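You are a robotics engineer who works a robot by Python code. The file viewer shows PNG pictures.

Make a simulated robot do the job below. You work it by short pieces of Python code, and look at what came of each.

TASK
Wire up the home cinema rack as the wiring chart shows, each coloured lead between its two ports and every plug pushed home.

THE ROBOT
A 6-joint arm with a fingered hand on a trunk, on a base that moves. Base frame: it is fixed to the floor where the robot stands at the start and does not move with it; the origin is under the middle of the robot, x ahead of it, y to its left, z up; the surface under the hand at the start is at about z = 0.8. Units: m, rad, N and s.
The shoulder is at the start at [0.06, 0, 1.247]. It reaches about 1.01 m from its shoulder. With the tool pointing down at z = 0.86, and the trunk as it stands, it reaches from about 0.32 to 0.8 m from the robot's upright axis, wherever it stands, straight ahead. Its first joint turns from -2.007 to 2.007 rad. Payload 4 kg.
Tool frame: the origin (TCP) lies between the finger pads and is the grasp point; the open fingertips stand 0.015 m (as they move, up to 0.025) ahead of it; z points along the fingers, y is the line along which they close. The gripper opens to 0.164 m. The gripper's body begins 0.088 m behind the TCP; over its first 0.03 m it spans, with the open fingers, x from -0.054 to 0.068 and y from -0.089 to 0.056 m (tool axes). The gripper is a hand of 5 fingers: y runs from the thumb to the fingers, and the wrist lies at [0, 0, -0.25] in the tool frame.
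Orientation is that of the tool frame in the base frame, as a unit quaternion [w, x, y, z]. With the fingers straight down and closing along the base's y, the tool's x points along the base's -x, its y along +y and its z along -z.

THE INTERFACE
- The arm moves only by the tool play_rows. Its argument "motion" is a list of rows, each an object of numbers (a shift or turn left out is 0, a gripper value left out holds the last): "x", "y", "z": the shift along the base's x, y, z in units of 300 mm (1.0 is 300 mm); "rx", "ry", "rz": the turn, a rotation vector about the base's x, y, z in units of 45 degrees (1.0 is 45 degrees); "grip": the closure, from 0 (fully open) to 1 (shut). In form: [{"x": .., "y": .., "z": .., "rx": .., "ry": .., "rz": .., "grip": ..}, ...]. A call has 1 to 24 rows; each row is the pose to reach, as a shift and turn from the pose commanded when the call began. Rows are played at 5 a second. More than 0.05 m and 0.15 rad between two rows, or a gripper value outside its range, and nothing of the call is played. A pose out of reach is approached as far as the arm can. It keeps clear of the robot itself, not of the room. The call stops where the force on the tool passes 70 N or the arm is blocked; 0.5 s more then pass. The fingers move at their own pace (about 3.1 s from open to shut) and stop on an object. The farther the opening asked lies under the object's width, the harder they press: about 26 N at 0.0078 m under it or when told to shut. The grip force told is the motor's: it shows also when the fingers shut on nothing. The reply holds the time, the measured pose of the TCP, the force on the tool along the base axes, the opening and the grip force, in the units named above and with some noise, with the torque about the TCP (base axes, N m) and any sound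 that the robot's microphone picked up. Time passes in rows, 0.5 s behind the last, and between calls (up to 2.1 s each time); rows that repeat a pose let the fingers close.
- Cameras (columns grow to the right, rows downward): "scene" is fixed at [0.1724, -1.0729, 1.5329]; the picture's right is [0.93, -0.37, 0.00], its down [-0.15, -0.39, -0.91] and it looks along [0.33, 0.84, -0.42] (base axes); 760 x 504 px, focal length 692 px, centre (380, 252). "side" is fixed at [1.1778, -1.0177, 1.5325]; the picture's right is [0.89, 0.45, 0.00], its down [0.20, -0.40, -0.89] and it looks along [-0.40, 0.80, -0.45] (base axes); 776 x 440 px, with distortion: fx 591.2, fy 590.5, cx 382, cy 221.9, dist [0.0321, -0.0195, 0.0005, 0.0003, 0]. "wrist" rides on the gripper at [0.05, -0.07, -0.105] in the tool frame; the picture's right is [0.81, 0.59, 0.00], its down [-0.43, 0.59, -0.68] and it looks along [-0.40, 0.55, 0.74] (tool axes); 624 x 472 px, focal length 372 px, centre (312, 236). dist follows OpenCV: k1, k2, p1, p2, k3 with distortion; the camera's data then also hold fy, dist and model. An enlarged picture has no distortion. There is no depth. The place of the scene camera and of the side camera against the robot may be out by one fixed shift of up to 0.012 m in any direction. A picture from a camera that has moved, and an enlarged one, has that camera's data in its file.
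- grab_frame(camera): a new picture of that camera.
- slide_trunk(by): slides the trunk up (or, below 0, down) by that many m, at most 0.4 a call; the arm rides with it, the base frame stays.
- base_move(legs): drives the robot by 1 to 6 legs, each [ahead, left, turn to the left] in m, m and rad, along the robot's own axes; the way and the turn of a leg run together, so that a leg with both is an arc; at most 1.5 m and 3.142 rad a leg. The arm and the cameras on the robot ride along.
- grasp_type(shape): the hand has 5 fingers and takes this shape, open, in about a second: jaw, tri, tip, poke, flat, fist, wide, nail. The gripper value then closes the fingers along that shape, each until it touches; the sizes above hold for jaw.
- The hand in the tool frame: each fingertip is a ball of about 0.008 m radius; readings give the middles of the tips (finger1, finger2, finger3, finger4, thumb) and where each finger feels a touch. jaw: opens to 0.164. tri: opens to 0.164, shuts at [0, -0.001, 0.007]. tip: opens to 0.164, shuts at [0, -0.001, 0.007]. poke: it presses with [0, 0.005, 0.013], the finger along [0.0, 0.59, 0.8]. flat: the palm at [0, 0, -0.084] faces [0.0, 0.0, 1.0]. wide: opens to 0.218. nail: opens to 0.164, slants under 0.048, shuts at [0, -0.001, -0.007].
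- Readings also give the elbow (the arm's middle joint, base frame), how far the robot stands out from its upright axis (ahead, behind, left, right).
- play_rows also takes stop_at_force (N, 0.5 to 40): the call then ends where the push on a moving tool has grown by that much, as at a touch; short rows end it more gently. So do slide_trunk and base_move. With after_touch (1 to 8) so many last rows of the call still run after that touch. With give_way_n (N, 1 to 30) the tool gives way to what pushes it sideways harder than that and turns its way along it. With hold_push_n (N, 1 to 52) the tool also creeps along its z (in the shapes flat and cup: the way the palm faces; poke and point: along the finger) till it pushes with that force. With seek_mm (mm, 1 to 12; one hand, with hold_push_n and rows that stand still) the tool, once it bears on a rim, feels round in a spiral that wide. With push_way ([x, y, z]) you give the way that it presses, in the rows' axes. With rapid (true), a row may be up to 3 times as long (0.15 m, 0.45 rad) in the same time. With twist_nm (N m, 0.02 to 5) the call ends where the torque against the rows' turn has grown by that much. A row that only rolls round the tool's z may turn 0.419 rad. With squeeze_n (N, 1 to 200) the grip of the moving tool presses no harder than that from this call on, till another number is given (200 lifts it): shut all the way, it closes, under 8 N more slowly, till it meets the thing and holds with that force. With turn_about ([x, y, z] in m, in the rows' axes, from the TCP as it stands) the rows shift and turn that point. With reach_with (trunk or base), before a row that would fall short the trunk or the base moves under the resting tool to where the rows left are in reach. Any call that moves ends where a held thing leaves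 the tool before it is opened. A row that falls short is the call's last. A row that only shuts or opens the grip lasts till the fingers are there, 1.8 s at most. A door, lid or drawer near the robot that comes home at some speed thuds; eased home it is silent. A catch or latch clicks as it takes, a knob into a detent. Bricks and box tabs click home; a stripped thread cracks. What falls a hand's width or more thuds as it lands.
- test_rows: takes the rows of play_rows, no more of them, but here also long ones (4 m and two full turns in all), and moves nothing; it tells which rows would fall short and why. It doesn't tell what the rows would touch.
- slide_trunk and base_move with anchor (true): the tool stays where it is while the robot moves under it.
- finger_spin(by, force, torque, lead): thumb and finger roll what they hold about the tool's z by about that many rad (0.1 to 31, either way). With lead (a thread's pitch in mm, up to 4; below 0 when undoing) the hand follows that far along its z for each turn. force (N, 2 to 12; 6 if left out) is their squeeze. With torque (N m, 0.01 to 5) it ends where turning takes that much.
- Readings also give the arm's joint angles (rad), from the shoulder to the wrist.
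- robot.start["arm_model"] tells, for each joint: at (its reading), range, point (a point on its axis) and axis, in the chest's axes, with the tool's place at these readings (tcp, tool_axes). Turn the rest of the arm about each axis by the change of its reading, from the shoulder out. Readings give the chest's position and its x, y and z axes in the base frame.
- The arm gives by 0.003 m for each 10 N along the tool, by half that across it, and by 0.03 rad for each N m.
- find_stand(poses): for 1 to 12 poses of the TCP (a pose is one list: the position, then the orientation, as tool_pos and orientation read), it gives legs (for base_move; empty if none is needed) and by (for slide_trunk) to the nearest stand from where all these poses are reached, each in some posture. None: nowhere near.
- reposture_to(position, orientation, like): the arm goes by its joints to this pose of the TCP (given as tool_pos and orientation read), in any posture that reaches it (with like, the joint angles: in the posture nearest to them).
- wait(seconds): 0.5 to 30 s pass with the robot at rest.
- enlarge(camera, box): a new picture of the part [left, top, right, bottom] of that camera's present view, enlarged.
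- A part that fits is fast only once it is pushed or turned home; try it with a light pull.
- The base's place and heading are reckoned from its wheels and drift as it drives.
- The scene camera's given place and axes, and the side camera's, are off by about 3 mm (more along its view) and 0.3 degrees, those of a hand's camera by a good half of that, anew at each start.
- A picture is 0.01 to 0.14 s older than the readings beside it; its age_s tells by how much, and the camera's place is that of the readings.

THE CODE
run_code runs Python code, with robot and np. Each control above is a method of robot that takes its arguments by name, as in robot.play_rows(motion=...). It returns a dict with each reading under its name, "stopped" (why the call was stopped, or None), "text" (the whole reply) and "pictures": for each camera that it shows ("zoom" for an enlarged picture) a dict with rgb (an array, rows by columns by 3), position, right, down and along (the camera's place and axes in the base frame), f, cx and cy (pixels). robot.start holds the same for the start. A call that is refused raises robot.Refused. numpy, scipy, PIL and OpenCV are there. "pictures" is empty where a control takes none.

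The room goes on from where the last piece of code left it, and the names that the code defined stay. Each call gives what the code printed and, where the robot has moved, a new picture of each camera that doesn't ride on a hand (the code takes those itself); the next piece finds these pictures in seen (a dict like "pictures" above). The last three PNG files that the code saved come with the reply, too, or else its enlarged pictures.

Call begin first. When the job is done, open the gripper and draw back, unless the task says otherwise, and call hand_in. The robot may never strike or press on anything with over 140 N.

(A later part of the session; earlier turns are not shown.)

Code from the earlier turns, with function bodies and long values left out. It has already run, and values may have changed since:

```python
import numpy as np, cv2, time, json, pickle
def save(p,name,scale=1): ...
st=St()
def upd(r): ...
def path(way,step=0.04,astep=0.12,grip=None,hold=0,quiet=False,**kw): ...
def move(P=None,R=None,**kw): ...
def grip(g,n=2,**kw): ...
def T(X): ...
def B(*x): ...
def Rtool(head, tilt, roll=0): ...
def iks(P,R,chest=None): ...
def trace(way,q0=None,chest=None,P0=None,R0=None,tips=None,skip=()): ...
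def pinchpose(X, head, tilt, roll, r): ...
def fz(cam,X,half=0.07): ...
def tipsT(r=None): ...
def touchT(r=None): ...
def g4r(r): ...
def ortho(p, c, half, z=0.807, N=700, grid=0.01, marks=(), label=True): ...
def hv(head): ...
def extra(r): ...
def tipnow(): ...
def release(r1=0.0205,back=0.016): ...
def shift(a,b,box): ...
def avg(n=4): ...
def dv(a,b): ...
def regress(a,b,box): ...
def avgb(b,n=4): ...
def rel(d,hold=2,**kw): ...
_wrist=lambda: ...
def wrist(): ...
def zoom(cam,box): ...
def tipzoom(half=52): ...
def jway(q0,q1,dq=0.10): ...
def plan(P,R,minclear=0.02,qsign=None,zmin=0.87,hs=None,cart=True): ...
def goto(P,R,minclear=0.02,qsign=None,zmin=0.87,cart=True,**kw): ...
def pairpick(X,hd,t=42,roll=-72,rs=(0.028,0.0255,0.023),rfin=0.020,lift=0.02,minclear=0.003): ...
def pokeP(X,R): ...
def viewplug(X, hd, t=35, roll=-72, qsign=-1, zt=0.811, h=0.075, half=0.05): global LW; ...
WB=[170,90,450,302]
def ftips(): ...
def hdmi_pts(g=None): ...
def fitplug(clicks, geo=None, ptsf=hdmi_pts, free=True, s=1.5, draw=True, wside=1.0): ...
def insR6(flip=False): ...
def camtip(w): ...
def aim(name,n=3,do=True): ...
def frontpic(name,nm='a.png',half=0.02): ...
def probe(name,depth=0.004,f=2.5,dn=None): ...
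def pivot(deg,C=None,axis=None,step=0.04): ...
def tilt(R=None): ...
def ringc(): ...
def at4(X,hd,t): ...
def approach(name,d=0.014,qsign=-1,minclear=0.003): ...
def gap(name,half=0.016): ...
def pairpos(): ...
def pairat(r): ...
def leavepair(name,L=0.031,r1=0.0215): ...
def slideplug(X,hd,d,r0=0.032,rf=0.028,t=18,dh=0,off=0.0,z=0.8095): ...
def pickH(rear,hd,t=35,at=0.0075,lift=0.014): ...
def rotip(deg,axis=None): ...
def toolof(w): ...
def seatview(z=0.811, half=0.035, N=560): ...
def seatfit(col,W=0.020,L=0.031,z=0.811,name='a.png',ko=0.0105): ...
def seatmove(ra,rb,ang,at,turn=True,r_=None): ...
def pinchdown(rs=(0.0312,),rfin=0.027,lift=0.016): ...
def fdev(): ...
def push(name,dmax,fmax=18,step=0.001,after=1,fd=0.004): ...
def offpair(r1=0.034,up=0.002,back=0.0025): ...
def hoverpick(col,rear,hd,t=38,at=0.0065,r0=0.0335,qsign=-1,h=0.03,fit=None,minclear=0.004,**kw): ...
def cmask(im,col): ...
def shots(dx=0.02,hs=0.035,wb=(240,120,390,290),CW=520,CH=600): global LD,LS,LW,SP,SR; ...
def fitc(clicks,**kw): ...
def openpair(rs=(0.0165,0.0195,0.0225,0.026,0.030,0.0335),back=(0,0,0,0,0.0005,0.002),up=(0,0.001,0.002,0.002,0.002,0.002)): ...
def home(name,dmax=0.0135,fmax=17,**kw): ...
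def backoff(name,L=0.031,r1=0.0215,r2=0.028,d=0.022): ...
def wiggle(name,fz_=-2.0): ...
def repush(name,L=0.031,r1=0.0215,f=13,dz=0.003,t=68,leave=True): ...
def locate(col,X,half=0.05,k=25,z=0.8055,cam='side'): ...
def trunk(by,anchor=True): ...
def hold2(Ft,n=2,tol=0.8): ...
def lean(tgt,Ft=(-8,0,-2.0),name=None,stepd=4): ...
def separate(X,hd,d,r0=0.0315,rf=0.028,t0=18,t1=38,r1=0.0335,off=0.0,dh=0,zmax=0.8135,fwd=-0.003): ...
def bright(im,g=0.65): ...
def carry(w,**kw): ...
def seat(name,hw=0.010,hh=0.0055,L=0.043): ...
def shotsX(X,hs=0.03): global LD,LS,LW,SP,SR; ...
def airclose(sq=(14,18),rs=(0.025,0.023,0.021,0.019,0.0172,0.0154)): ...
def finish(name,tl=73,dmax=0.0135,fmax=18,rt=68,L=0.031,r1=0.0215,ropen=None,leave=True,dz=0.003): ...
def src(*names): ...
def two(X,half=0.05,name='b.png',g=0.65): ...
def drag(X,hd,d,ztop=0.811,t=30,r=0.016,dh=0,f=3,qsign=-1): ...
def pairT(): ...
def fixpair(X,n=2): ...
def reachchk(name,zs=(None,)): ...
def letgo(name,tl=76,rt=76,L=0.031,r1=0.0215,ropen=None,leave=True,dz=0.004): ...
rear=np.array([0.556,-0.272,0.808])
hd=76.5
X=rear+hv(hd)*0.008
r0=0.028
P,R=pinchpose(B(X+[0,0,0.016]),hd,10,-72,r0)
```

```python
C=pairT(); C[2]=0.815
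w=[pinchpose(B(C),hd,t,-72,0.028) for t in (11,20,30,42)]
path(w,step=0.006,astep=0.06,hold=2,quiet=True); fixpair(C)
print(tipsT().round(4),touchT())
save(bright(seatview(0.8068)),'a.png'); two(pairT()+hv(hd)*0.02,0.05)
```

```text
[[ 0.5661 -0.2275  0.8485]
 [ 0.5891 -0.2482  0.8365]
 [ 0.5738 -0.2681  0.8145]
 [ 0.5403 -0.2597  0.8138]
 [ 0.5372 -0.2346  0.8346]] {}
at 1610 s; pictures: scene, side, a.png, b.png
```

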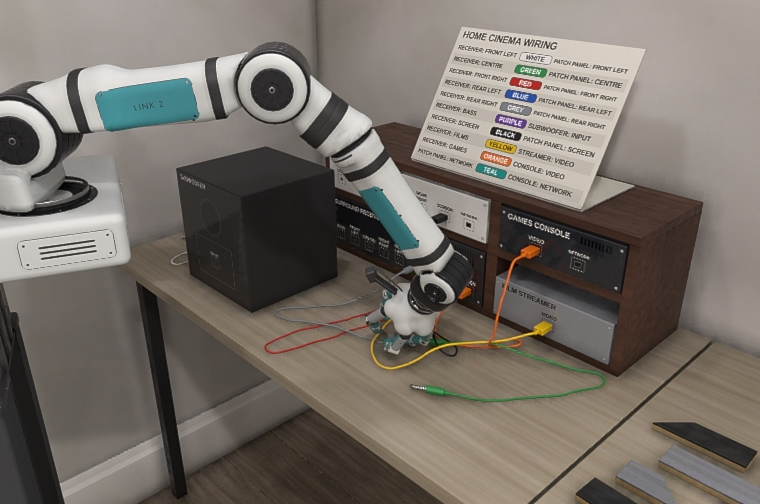

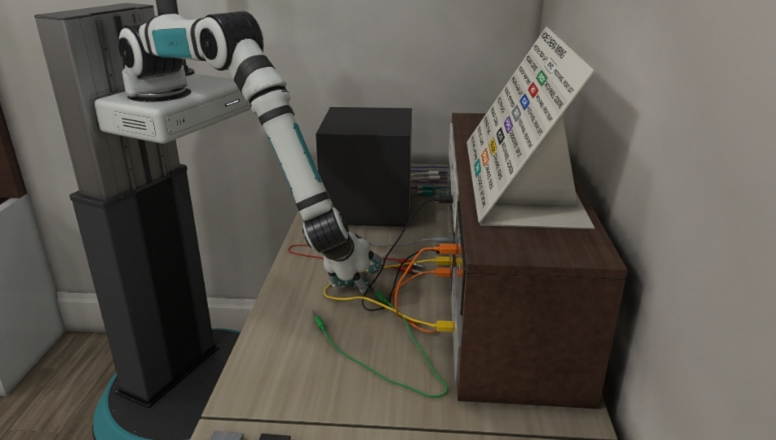

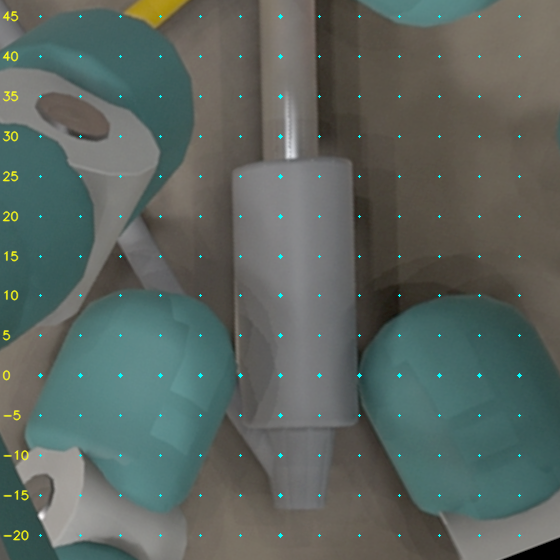

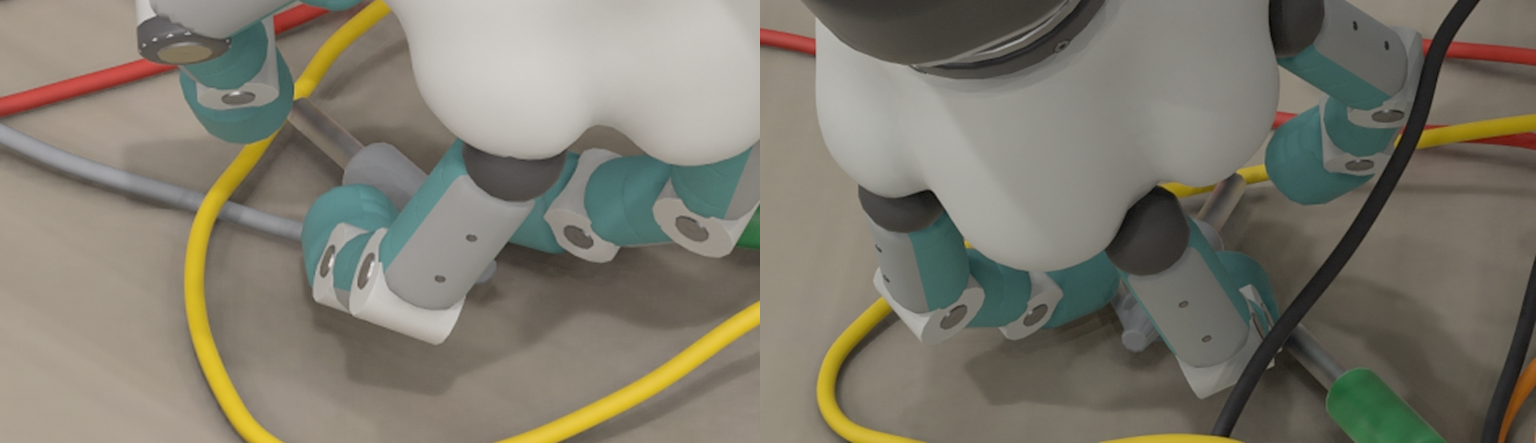

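```python
def bear(f=2.0,n=10,step=0.0007):
    for i in range(n):
        r=move(st.P+[0,0,-step],hold=2,quiet=True); F=T(r['mean force'])
        if F[2]>f: break
    return F
seatmove(-0.006,-0.002,1,0.0065)
move(st.P+[0,0,-0.003],quiet=True)
F=bear(); print(F.round(1),tipsT()[2:4,2],touchT())
for rr in (0.0255,0.023,0.021,0.0195):
    upd(robot.play_rows(motion=[{'grip':g4r(rr)}]*3)); F=bear(2.0,4); print(rr,F.round(1),tipsT()[2:4,2],touchT(),ftips()[2:4])
r=move(st.P+[0,0,0.012],step=0.003,hold=2,quiet=True); print('lift',touchT(),ftips())
save(bright(zoom('wrist',WB)['rgb'],0.75),'a.png'); two(pairT()+hv(hd)*0.015,0.04)
```

```text
[-0.3 -0.1  2.5] [0.809  0.8086] {3: [0.5742, -0.2686, 0.8001], 4: [0.5433, -0.2623, 0.8]}
0.0255 [-0.   1.1  4.5] [0.8103 0.8108] {} [[-15.2, 19.4, 5.3], [-22.8, -8.5, 6.0]]
0.023 [-0.1  1.6  4.5] [0.8093 0.8109] {3: [0.5654, -0.2617, 0.8096], 4: [0.5523, -0.2582, 0.8088]} [[-13.8, 18.9, 7.1], [-21.4, -8.3, 6.1]]
0.021 [-0.7  0.3  4.8] [0.8089 0.8097] {3: [0.5659, -0.261, 0.8087], 4: [0.5524, -0.2577, 0.8092]} [[-14.1, 18.1, 7.1], [-20.4, -8.0, 7.9]]
0.0195 [0.3 0.8 3.6] [0.8088 0.8103] {3: [0.5665, -0.2598, 0.8071], 4: [0.5527, -0.2545, 0.8089]} [[-10.4, 17.5, 7.6], [-17.6, -7.0, 6.2]]
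lift {3: [0.5664, -0.259, 0.8227], 4: [0.5541, -0.2566, 0.8193]} [[19.1, -6.1, 6.8], [11.7, 15.5, 5.8], [-9.6, 15.2, 6.2], [-21.4, -6.0, 7.0], [-0.1, -18.6, 6.6]]
at 1627 s; pictures: scene, side, a.png, b.png
```

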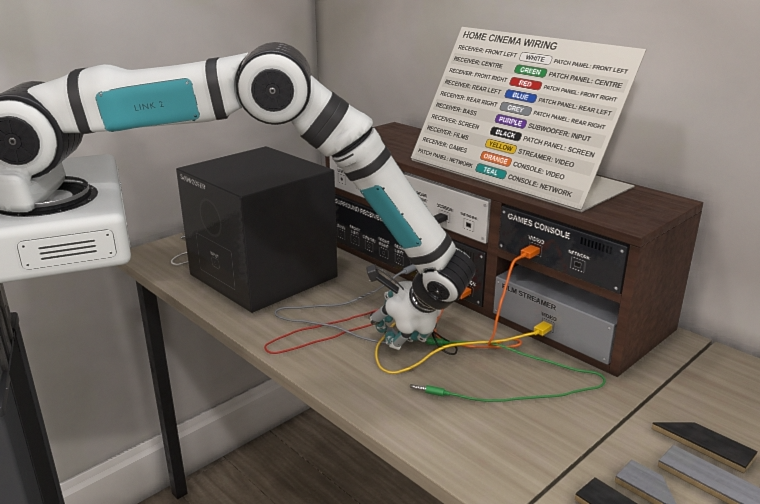

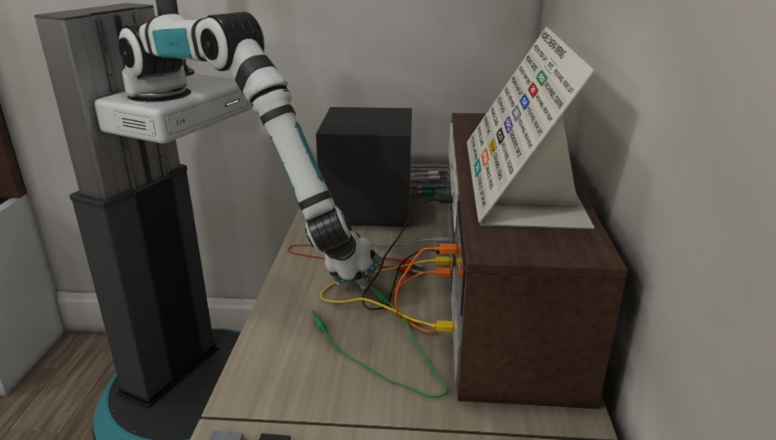

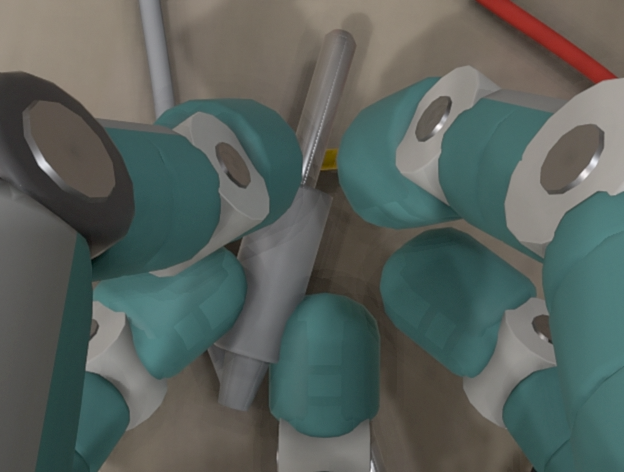

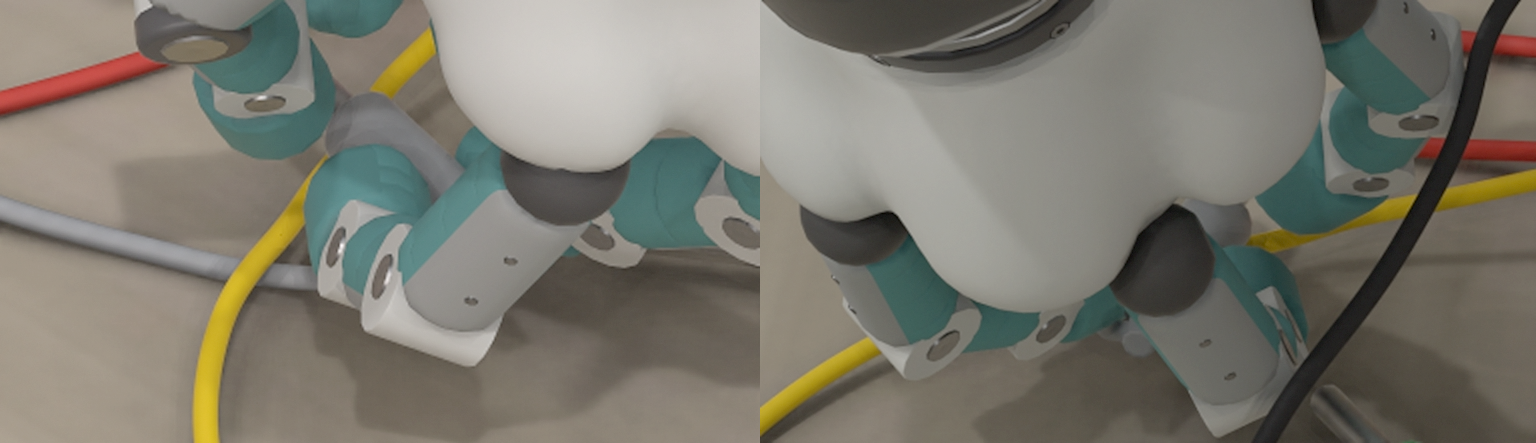

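```python
ims=[]
for r_ in (0.018,0.0165,0.015,0.0135):
    r=upd(robot.play_rows(motion=[{'grip':g4r(r_)}]*4,squeeze_n=12)); print(r_,r['opening'],r['grip_force'],list(touchT()),ftips(),extra(r)); ims.append(zoom('wrist',WB)['rgb'])
    if not touchT() or r['grip_force']>3: break
while len(ims)<4: ims.append(ims[-1]*0)
save(bright(cv2.resize(np.vstack([np.hstack(ims[:2]),np.hstack(ims[-2:])]),None,fx=0.7,fy=0.7,interpolation=cv2.INTER_AREA),0.75),'a.png'); two(pairT()+hv(hd)*0.015,0.04)
```

```text
0.018 0.0197 0.1 [] [[18.2, -5.9, 7.4], [11.3, 15.0, 6.4], [-10.3, 13.4, 5.4], [-16.5, -5.3, 7.3], [0.0, -17.7, 7.0]] []
at 1629 s; pictures: scene, side, a.png, b.png
```

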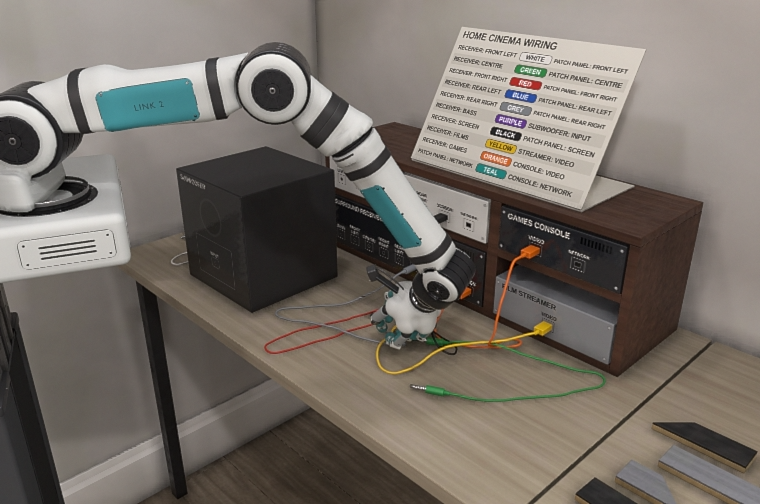

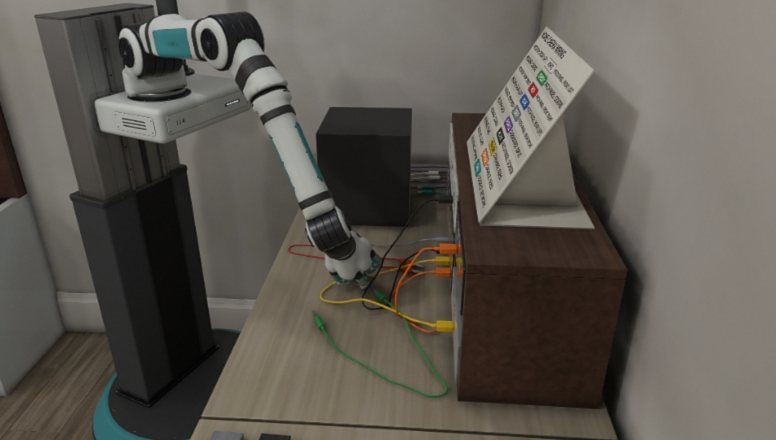

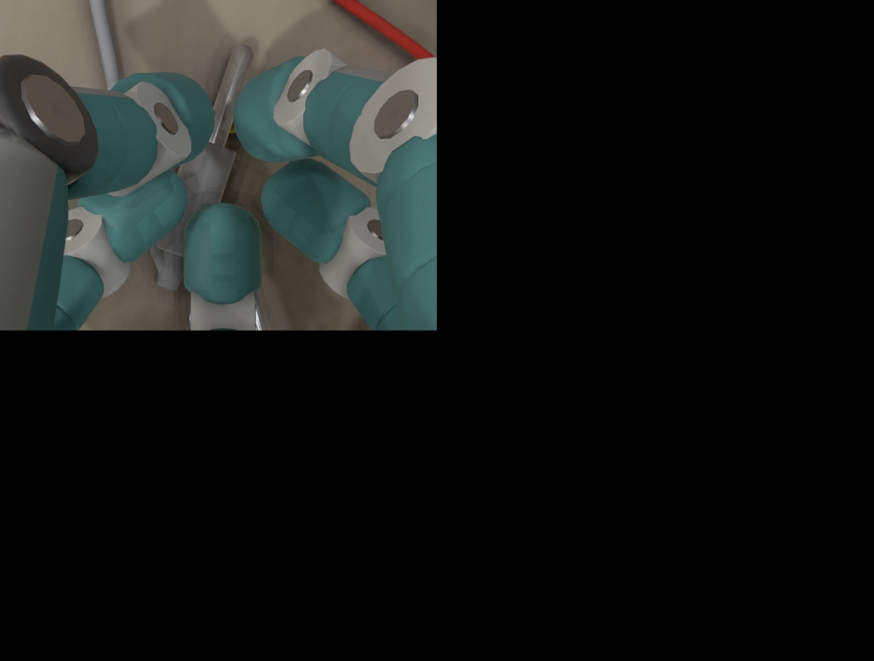

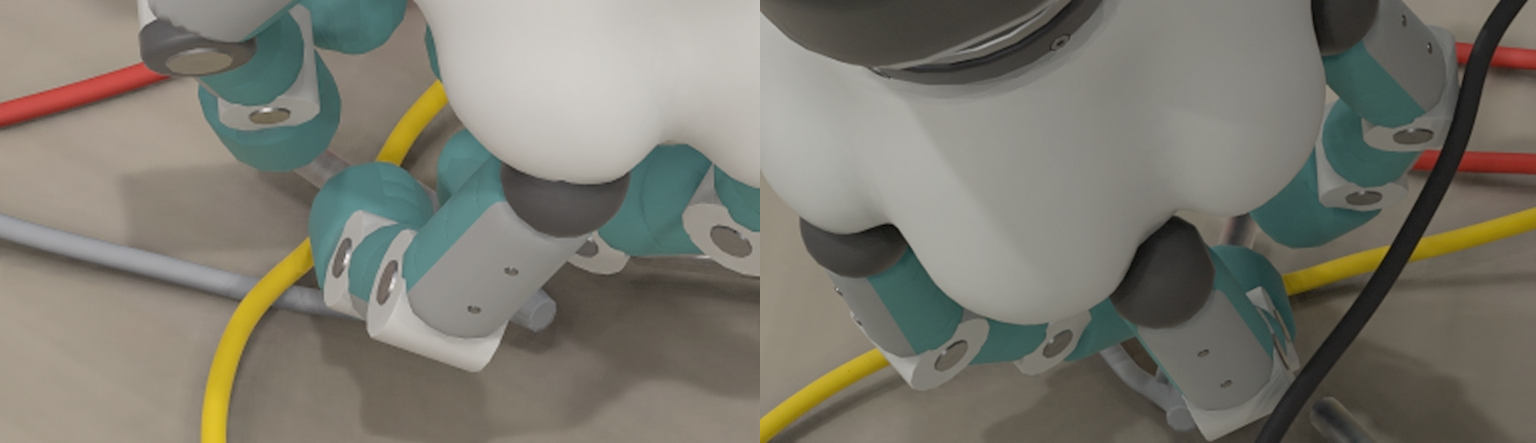

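```python
C=pairT(); C[2]=0.823
P,R=pinchpose(B(C),hd-6,42,-72,0.029)
path([(P,R)],step=0.004,astep=0.05,grip=g4r(0.029),hold=3,quiet=True,squeeze_n=200)
save(bright(seatview(0.8068)),'a.png'); two(pairT()+hv(hd)*0.02,0.05)
```

```text
at 1631 s; pictures: scene, side, a.png, b.png
```

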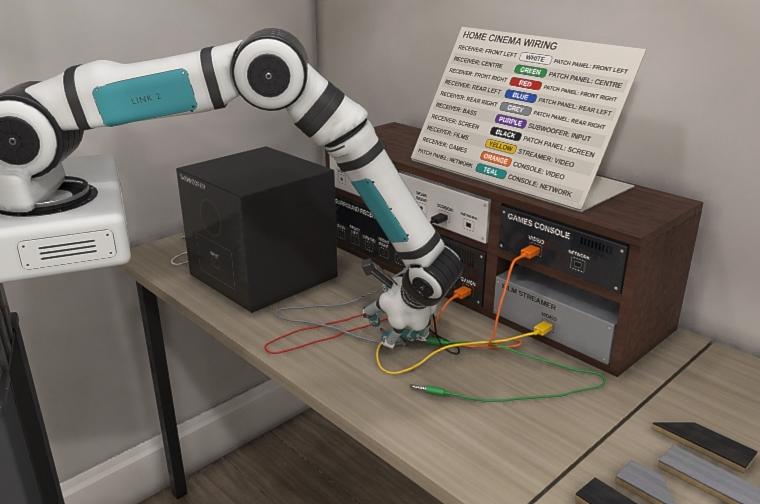

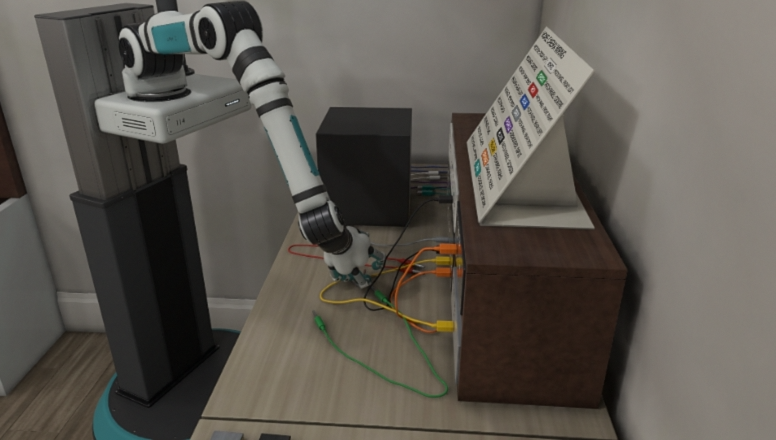

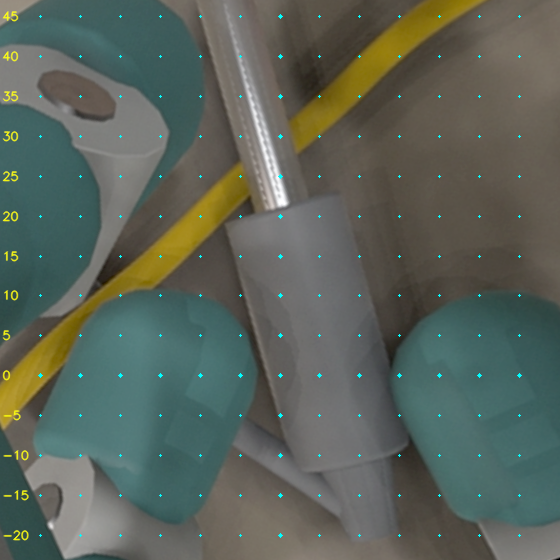

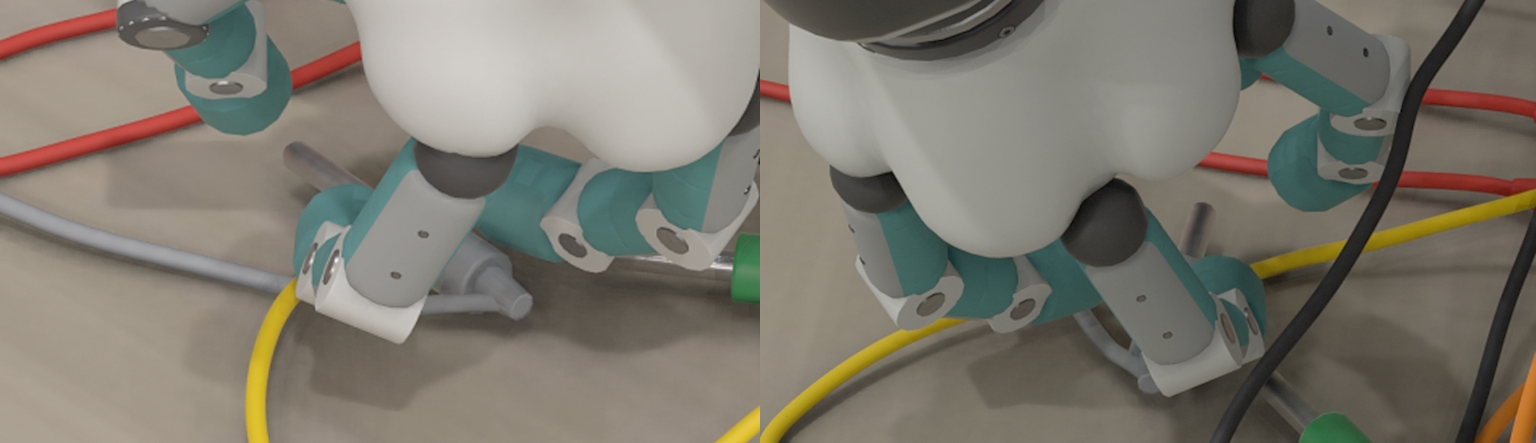

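```python
def jpinch(rs=(0.0255,0.023),rfin=0.020,lift=0.012,f=2.0):
    z=pairT()[2]
    if z>0.8125: move(st.P+[0,0,0.8115-z],step=0.003,quiet=True)
    F=bear(f); z=tipsT()[2:4,2]; print(F.round(1),z,touchT())
    if z.max()>0.8125: move(st.P+[0,0,0.015]); raise Exception('tips high')
    for rr in rs:
        upd(robot.play_rows(motion=[{'grip':g4r(rr)}]*3)); F=bear(f,4); print(rr,F.round(1),tipsT()[2:4,2],touchT())
    upd(robot.play_rows(motion=[{'grip':g4r(rfin)}]*3))
    if lift:
        r=move(st.P+[0,0,lift],step=0.003,hold=2,quiet=True); tt=touchT(); print('lift',tt,ftips())
        if not(3 in tt and 4 in tt): raise Exception('not held')
def jclose(rs=(0.018,0.016,0.014),sq=12):
    ims=[zoom('wrist',WB)['rgb']]
    for r_ in rs:
        r=upd(robot.play_rows(motion=[{'grip':g4r(r_)}]*4,squeeze_n=sq)); print(r_,r['opening'],r['grip_force'],list(touchT()),ftips(),extra(r)); ims.append(zoom('wrist',WB)['rgb'])
        if not touchT() or r['grip_force']>3: break
    while len(ims)<4: ims.append(ims[-1]*0)
    save(bright(cv2.resize(np.vstack([np.hstack(ims[:2]),np.hstack(ims[-2:])]),None,fx=0.7,fy=0.7,interpolation=cv2.INTER_AREA),0.75),'a.png')
seatmove(-0.0105,-0.0093,15.5,0.0065)
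jpinch(); jclose(); two(pairT()+hv(86)*0.015,0.04)
```

```text
[-0.4  0.3  2.3] [0.8104 0.8118] {}
0.0255 [0.7 0.  2.9] [0.8118 0.8127] {}
0.023 [0.8 1.2 2.8] [0.8108 0.8127] {3: [0.5762, -0.2578, 0.8091], 4: [0.562, -0.2605, 0.8086]}
lift {3: [0.5736, -0.2555, 0.8204], 4: [0.5628, -0.2554, 0.8198]} [[19.3, -6.3, 6.6], [12.6, 16.3, 7.0], [-11.2, 15.7, 7.1], [-18.7, -5.5, 6.1], [0.0, -19.8, 5.9]]
0.018 0.0201 0.0 [] [[17.0, -6.3, 7.2], [10.6, 13.9, 6.7], [-10.9, 14.8, 6.6], [-17.4, -5.1, 7.0], [-0.2, -17.6, 5.9]] []
at 1646 s; pictures: scene, side, a.png, b.png
```

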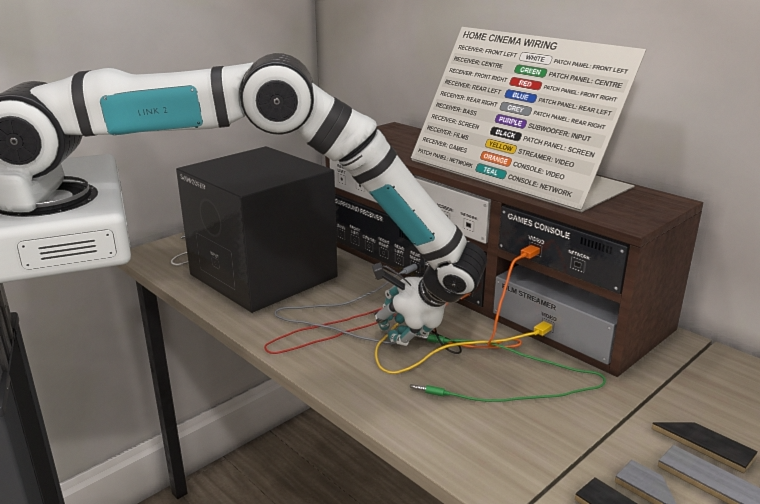

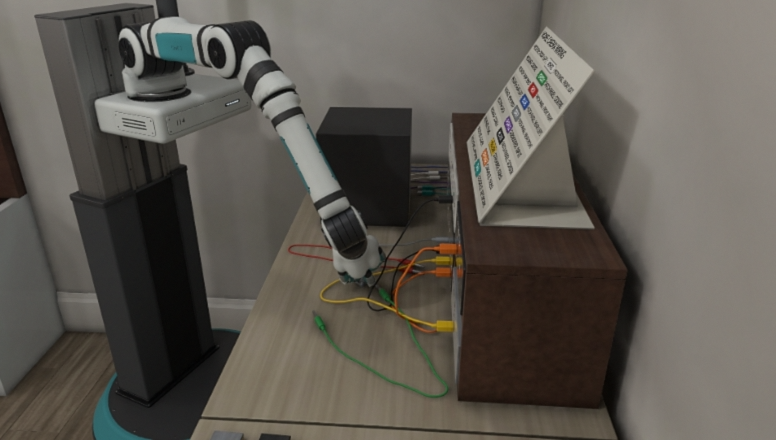

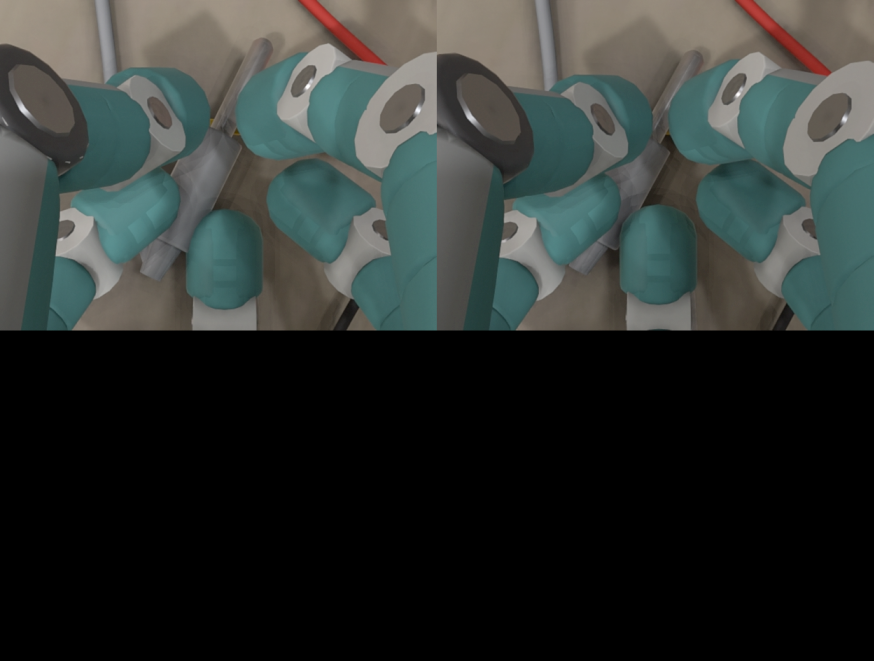

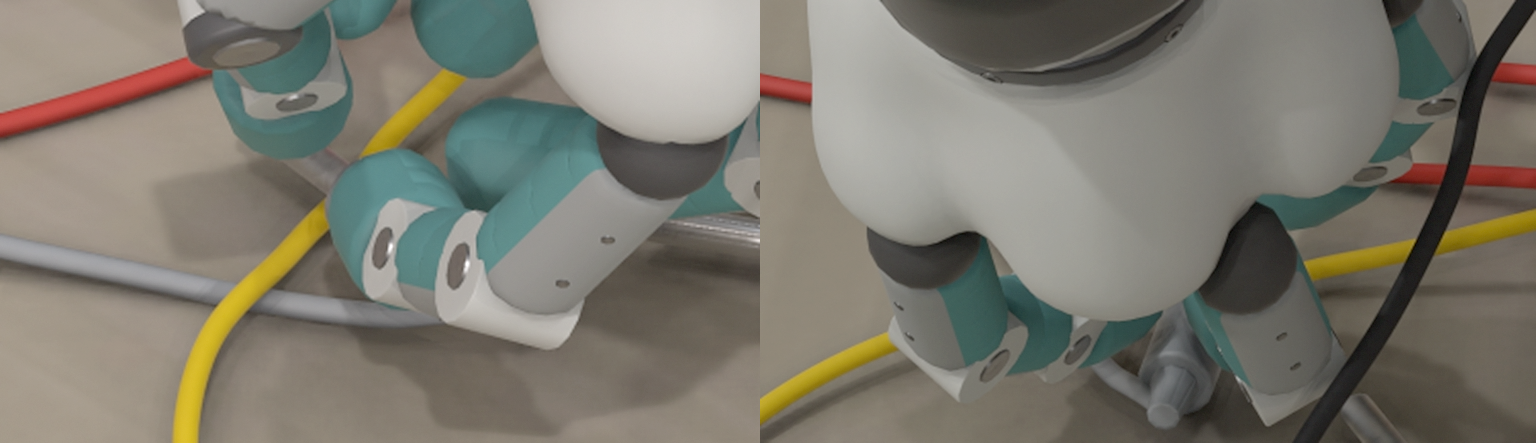

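```python
C=pairT(); C[2]=0.826; hd=84
P,R=pinchpose(B(C),hd,42,-72,0.028)
path([(P,R)],step=0.004,astep=0.05,grip=g4r(0.028),hold=1,quiet=True,squeeze_n=200)
C=C-hv(hd)*0.006
w=[pinchpose(B(C),hd,t,-72,0.028) for t in (30,20,11)]
print(trace(w,skip=('table',)))
path(w,step=0.006,astep=0.06,hold=2,quiet=True)
save(bright(seatview(0.8068,half=0.05,N=700)),'a.png'); two(pairT()+hv(hd)*0.02,0.05); print(tipsT().round(4))
```

```text
{'q': array([ 0.09,  1.07,  0.  ,  1.52, -2.84, -0.64,  2.83]), 'margin': 0.02, 'maxstep': 0.07, 'err': 0.0, 'clear': {}}
[[ 0.5754 -0.2102  0.8353]
 [ 0.6007 -0.2323  0.832 ]
 [ 0.5865 -0.2614  0.8253]
 [ 0.5534 -0.2586  0.8259]
 [ 0.5473 -0.2273  0.8322]]
at 1650 s; pictures: scene, side, a.png, b.png
```

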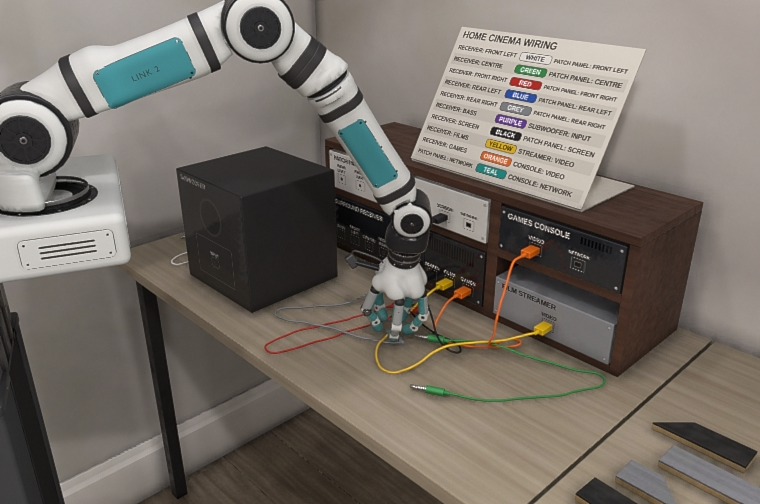

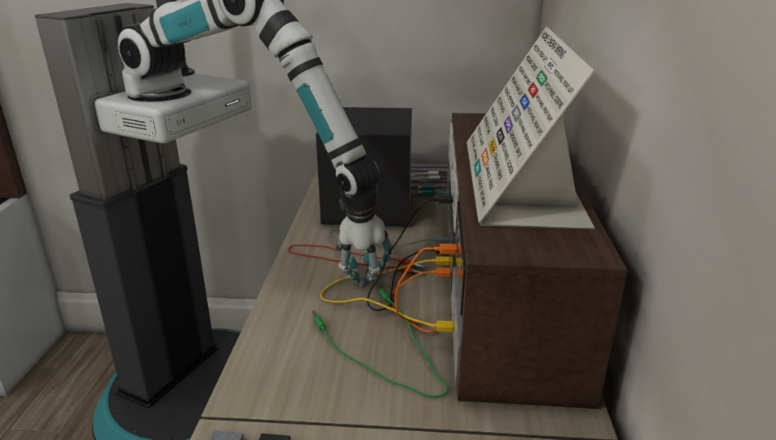

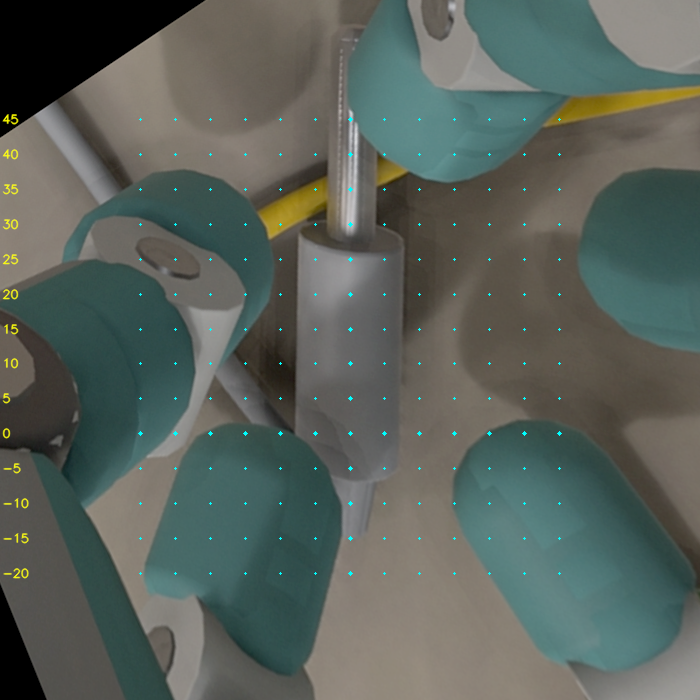

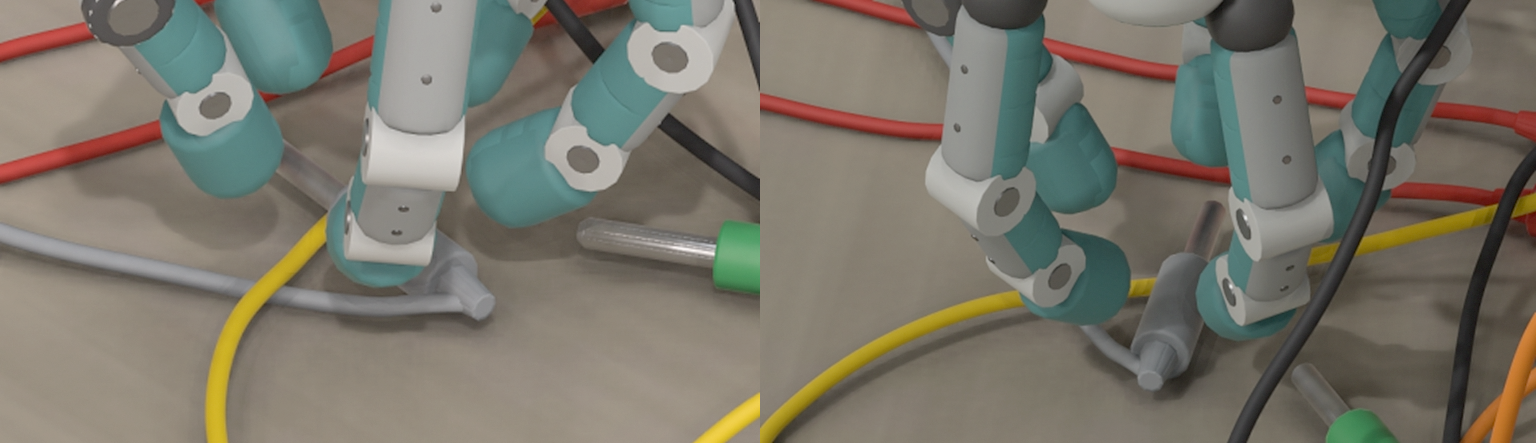

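```python
def sideims(X,half=0.03,cam='scene'):
    im=fz(cam,B(X),half)['rgb']; h,w=im.shape[:2]; return cv2.resize(im[:,(w-int(h*1.2))//2:(w+int(h*1.2))//2],(480,400),interpolation=cv2.INTER_AREA)
def zs(): return (tipsT()[:,2]*1000-800).round(1).tolist()
move(st.P+[0,0,-0.012],step=0.003,quiet=True)
F=bear(6,12,0.001); print(F.round(1),zs(),touchT()); Xc=pairT()+hv(hd)*0.012
ims=[sideims(Xc,cam='side')]; ws=[zoom('wrist',WB)['rgb']]
for rr in (0.0255,0.023):
    r=upd(robot.play_rows(motion=[{'grip':g4r(rr)}]*4)); print(rr,T(r['mean force']).round(1),zs(),touchT(),ftips()[2:4]); ims.append(sideims(Xc,cam='side')); ws.append(zoom('wrist',WB)['rgb'])
save(bright(np.vstack([np.hstack(ims),np.hstack([cv2.resize(w,(480,363),interpolation=cv2.INTER_AREA) for w in ws])])),'a.png')
```

```text
[-1.7 -1.1  6.6] [19.4, 16.1, 9.5, 10.8, 16.5] {}
0.0255 [-0.1  0.6  4.4] [20.7, 15.8, 9.8, 12.1, 17.1] {3: [0.5798, -0.2602, 0.801]} [[-16.8, 21.7, 7.5], [-22.9, -8.1, 5.9]]
0.023 [0.3 1.2 3.6] [19.0, 15.8, 10.1, 12.2, 16.1] {1: [0.5728, -0.2126, 0.8094], 3: [0.5783, -0.2581, 0.8016], 4: [0.5626, -0.2534, 0.8092]} [[-15.1, 20.0, 7.4], [-21.5, -7.9, 5.8]]
at 1658 s; pictures: scene, side, a.png
```

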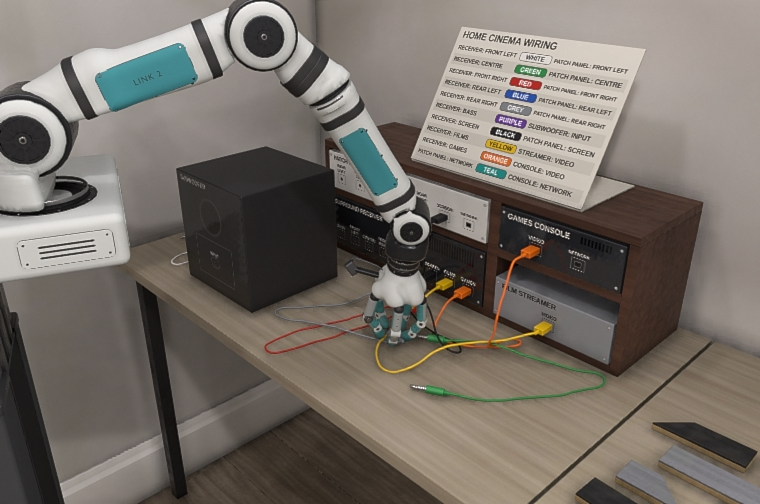

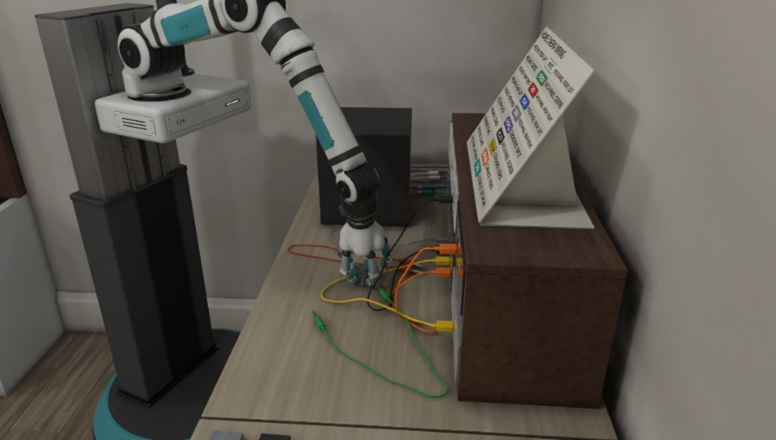

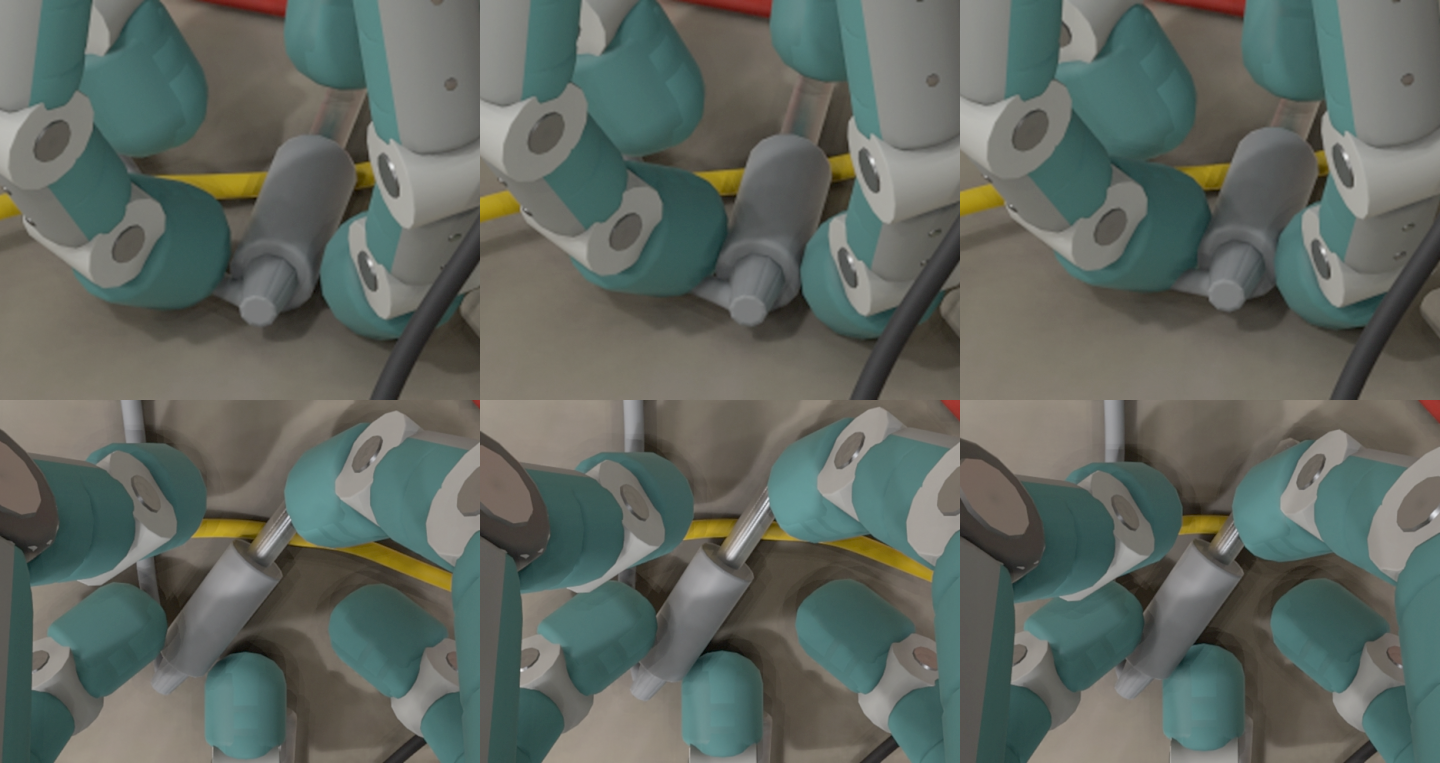

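```python
upd(robot.play_rows(motion=[{'grip':g4r(0.0205)}]*3))
r=move(st.P+[0,0,0.014],step=0.003,hold=2,quiet=True); print(touchT(),ftips())
S=fz('side',B(0.52,-0.40,0.8),0.17); save(bright(ortho(S,(0.53,-0.38),0.22,z=0.803,N=880,grid=0.04),0.8),'a.png')
save(bright(zoom('wrist',WB)['rgb']),'b.png')
```

```text
{3: [0.5769, -0.2545, 0.8212], 4: [0.5639, -0.2521, 0.82]} [[19.9, -6.2, 7.0], [11.5, 15.8, 7.1], [-11.8, 17.3, 6.3], [-20.9, -6.6, 6.8], [-0.1, -19.6, 6.5]]
at 1662 s; pictures: scene, side, a.png, b.png
```

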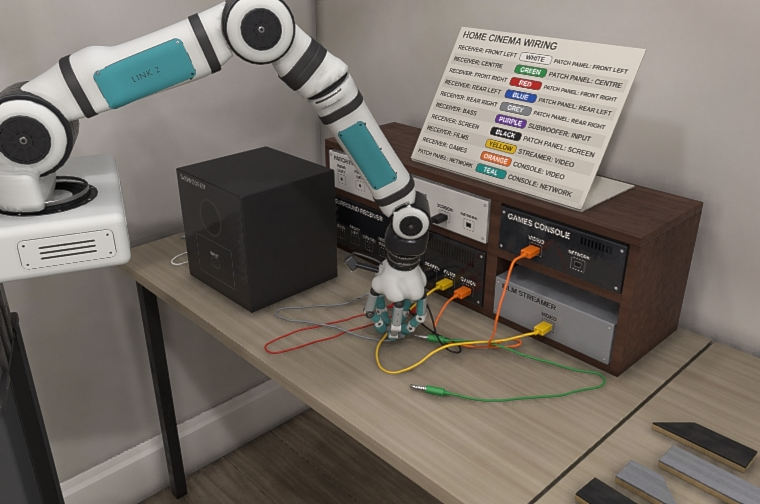

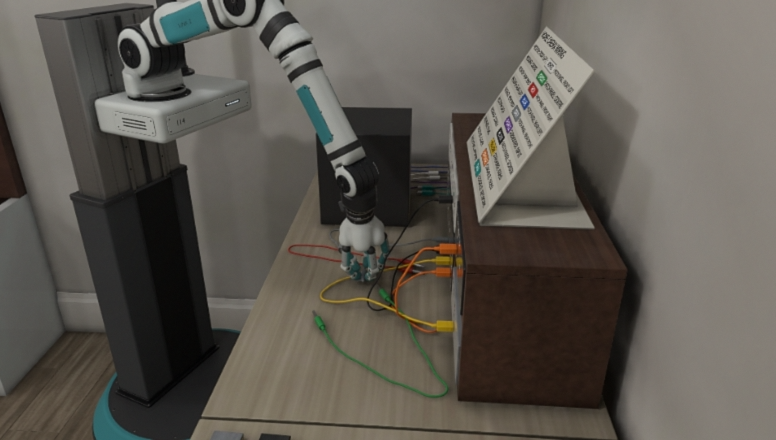

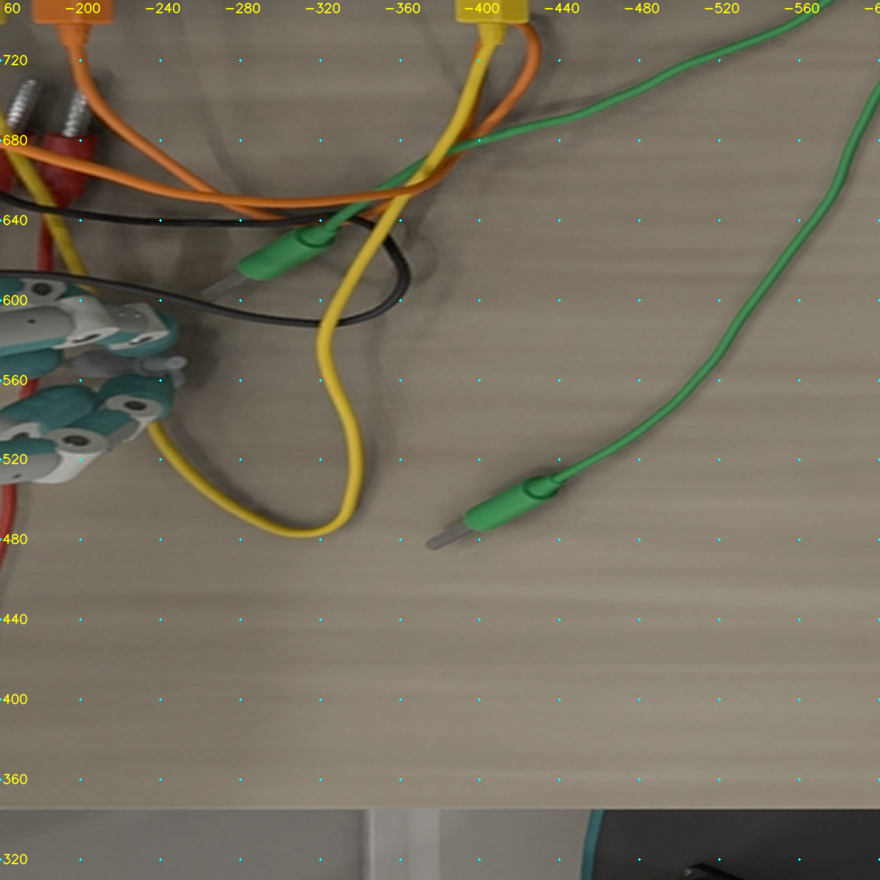

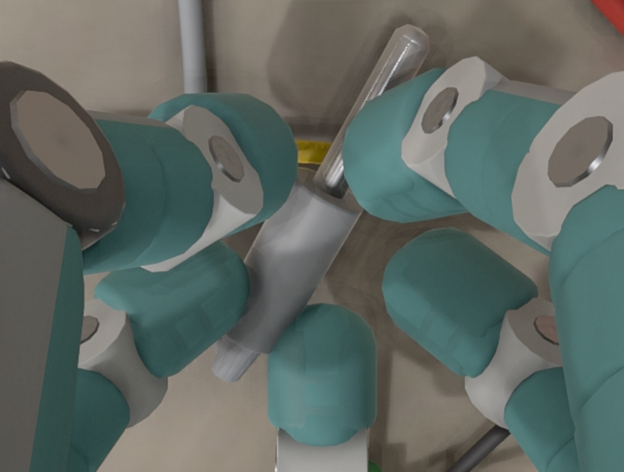

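```python
def PP(X,hd,t,r=0.0205): return pinchpose(B(X),hd,t,-72,r)
w=[PP((0.555,-0.26,0.845),80,16),PP((0.53,-0.30,0.85),60,20),PP((0.53,-0.37,0.85),30,22),PP((0.555,-0.43,0.84),5,24),PP((0.575,-0.455,0.82),0,24)]
print(trace(w,skip=('table',)))
carry(w,step=0.012,astep=0.08,hold=1,minclear=0.004,skip=('table',)); print(touchT())
F=bear(1.5,14,0.001); print(F.round(1),zs(),touchT())
save(bright(zoom('wrist',WB)['rgb']),'a.png'); two(pairT(),0.06)
```

```text
{'q': array([ 0.4 ,  1.19,  0.  ,  1.33, -2.37, -0.42,  3.56]), 'margin': -0.55, 'maxstep': 0.09, 'err': 0.0, 'clear': {}}
Traceback (most recent call last):
  File "code217", line 4, in <module>
    carry(w,step=0.012,astep=0.08,hold=1,minclear=0.004,skip=('table',)); print(touchT())
    ~~~~~^^^^^^^^^^^^^^^^^^^^^^^^^^^^^^^^^^^^^^^^^^^^^^^^^^^^^^^^^^^^^^^
  File "code162", line 8, in carry
    try: go([p],quiet=True,**k); break
         ~~^^^^^^^^^^^^^^^^^^^^
Exception: bad path {'q': array([ 0.38,  1.02,  0.  ,  1.59, -2.38, -0.55,  3.08]), 'margin': -0.07, 'maxstep': 0.03, 'err': 0.0, 'clear': {}}
at 1664 s; pictures: scene, side
```

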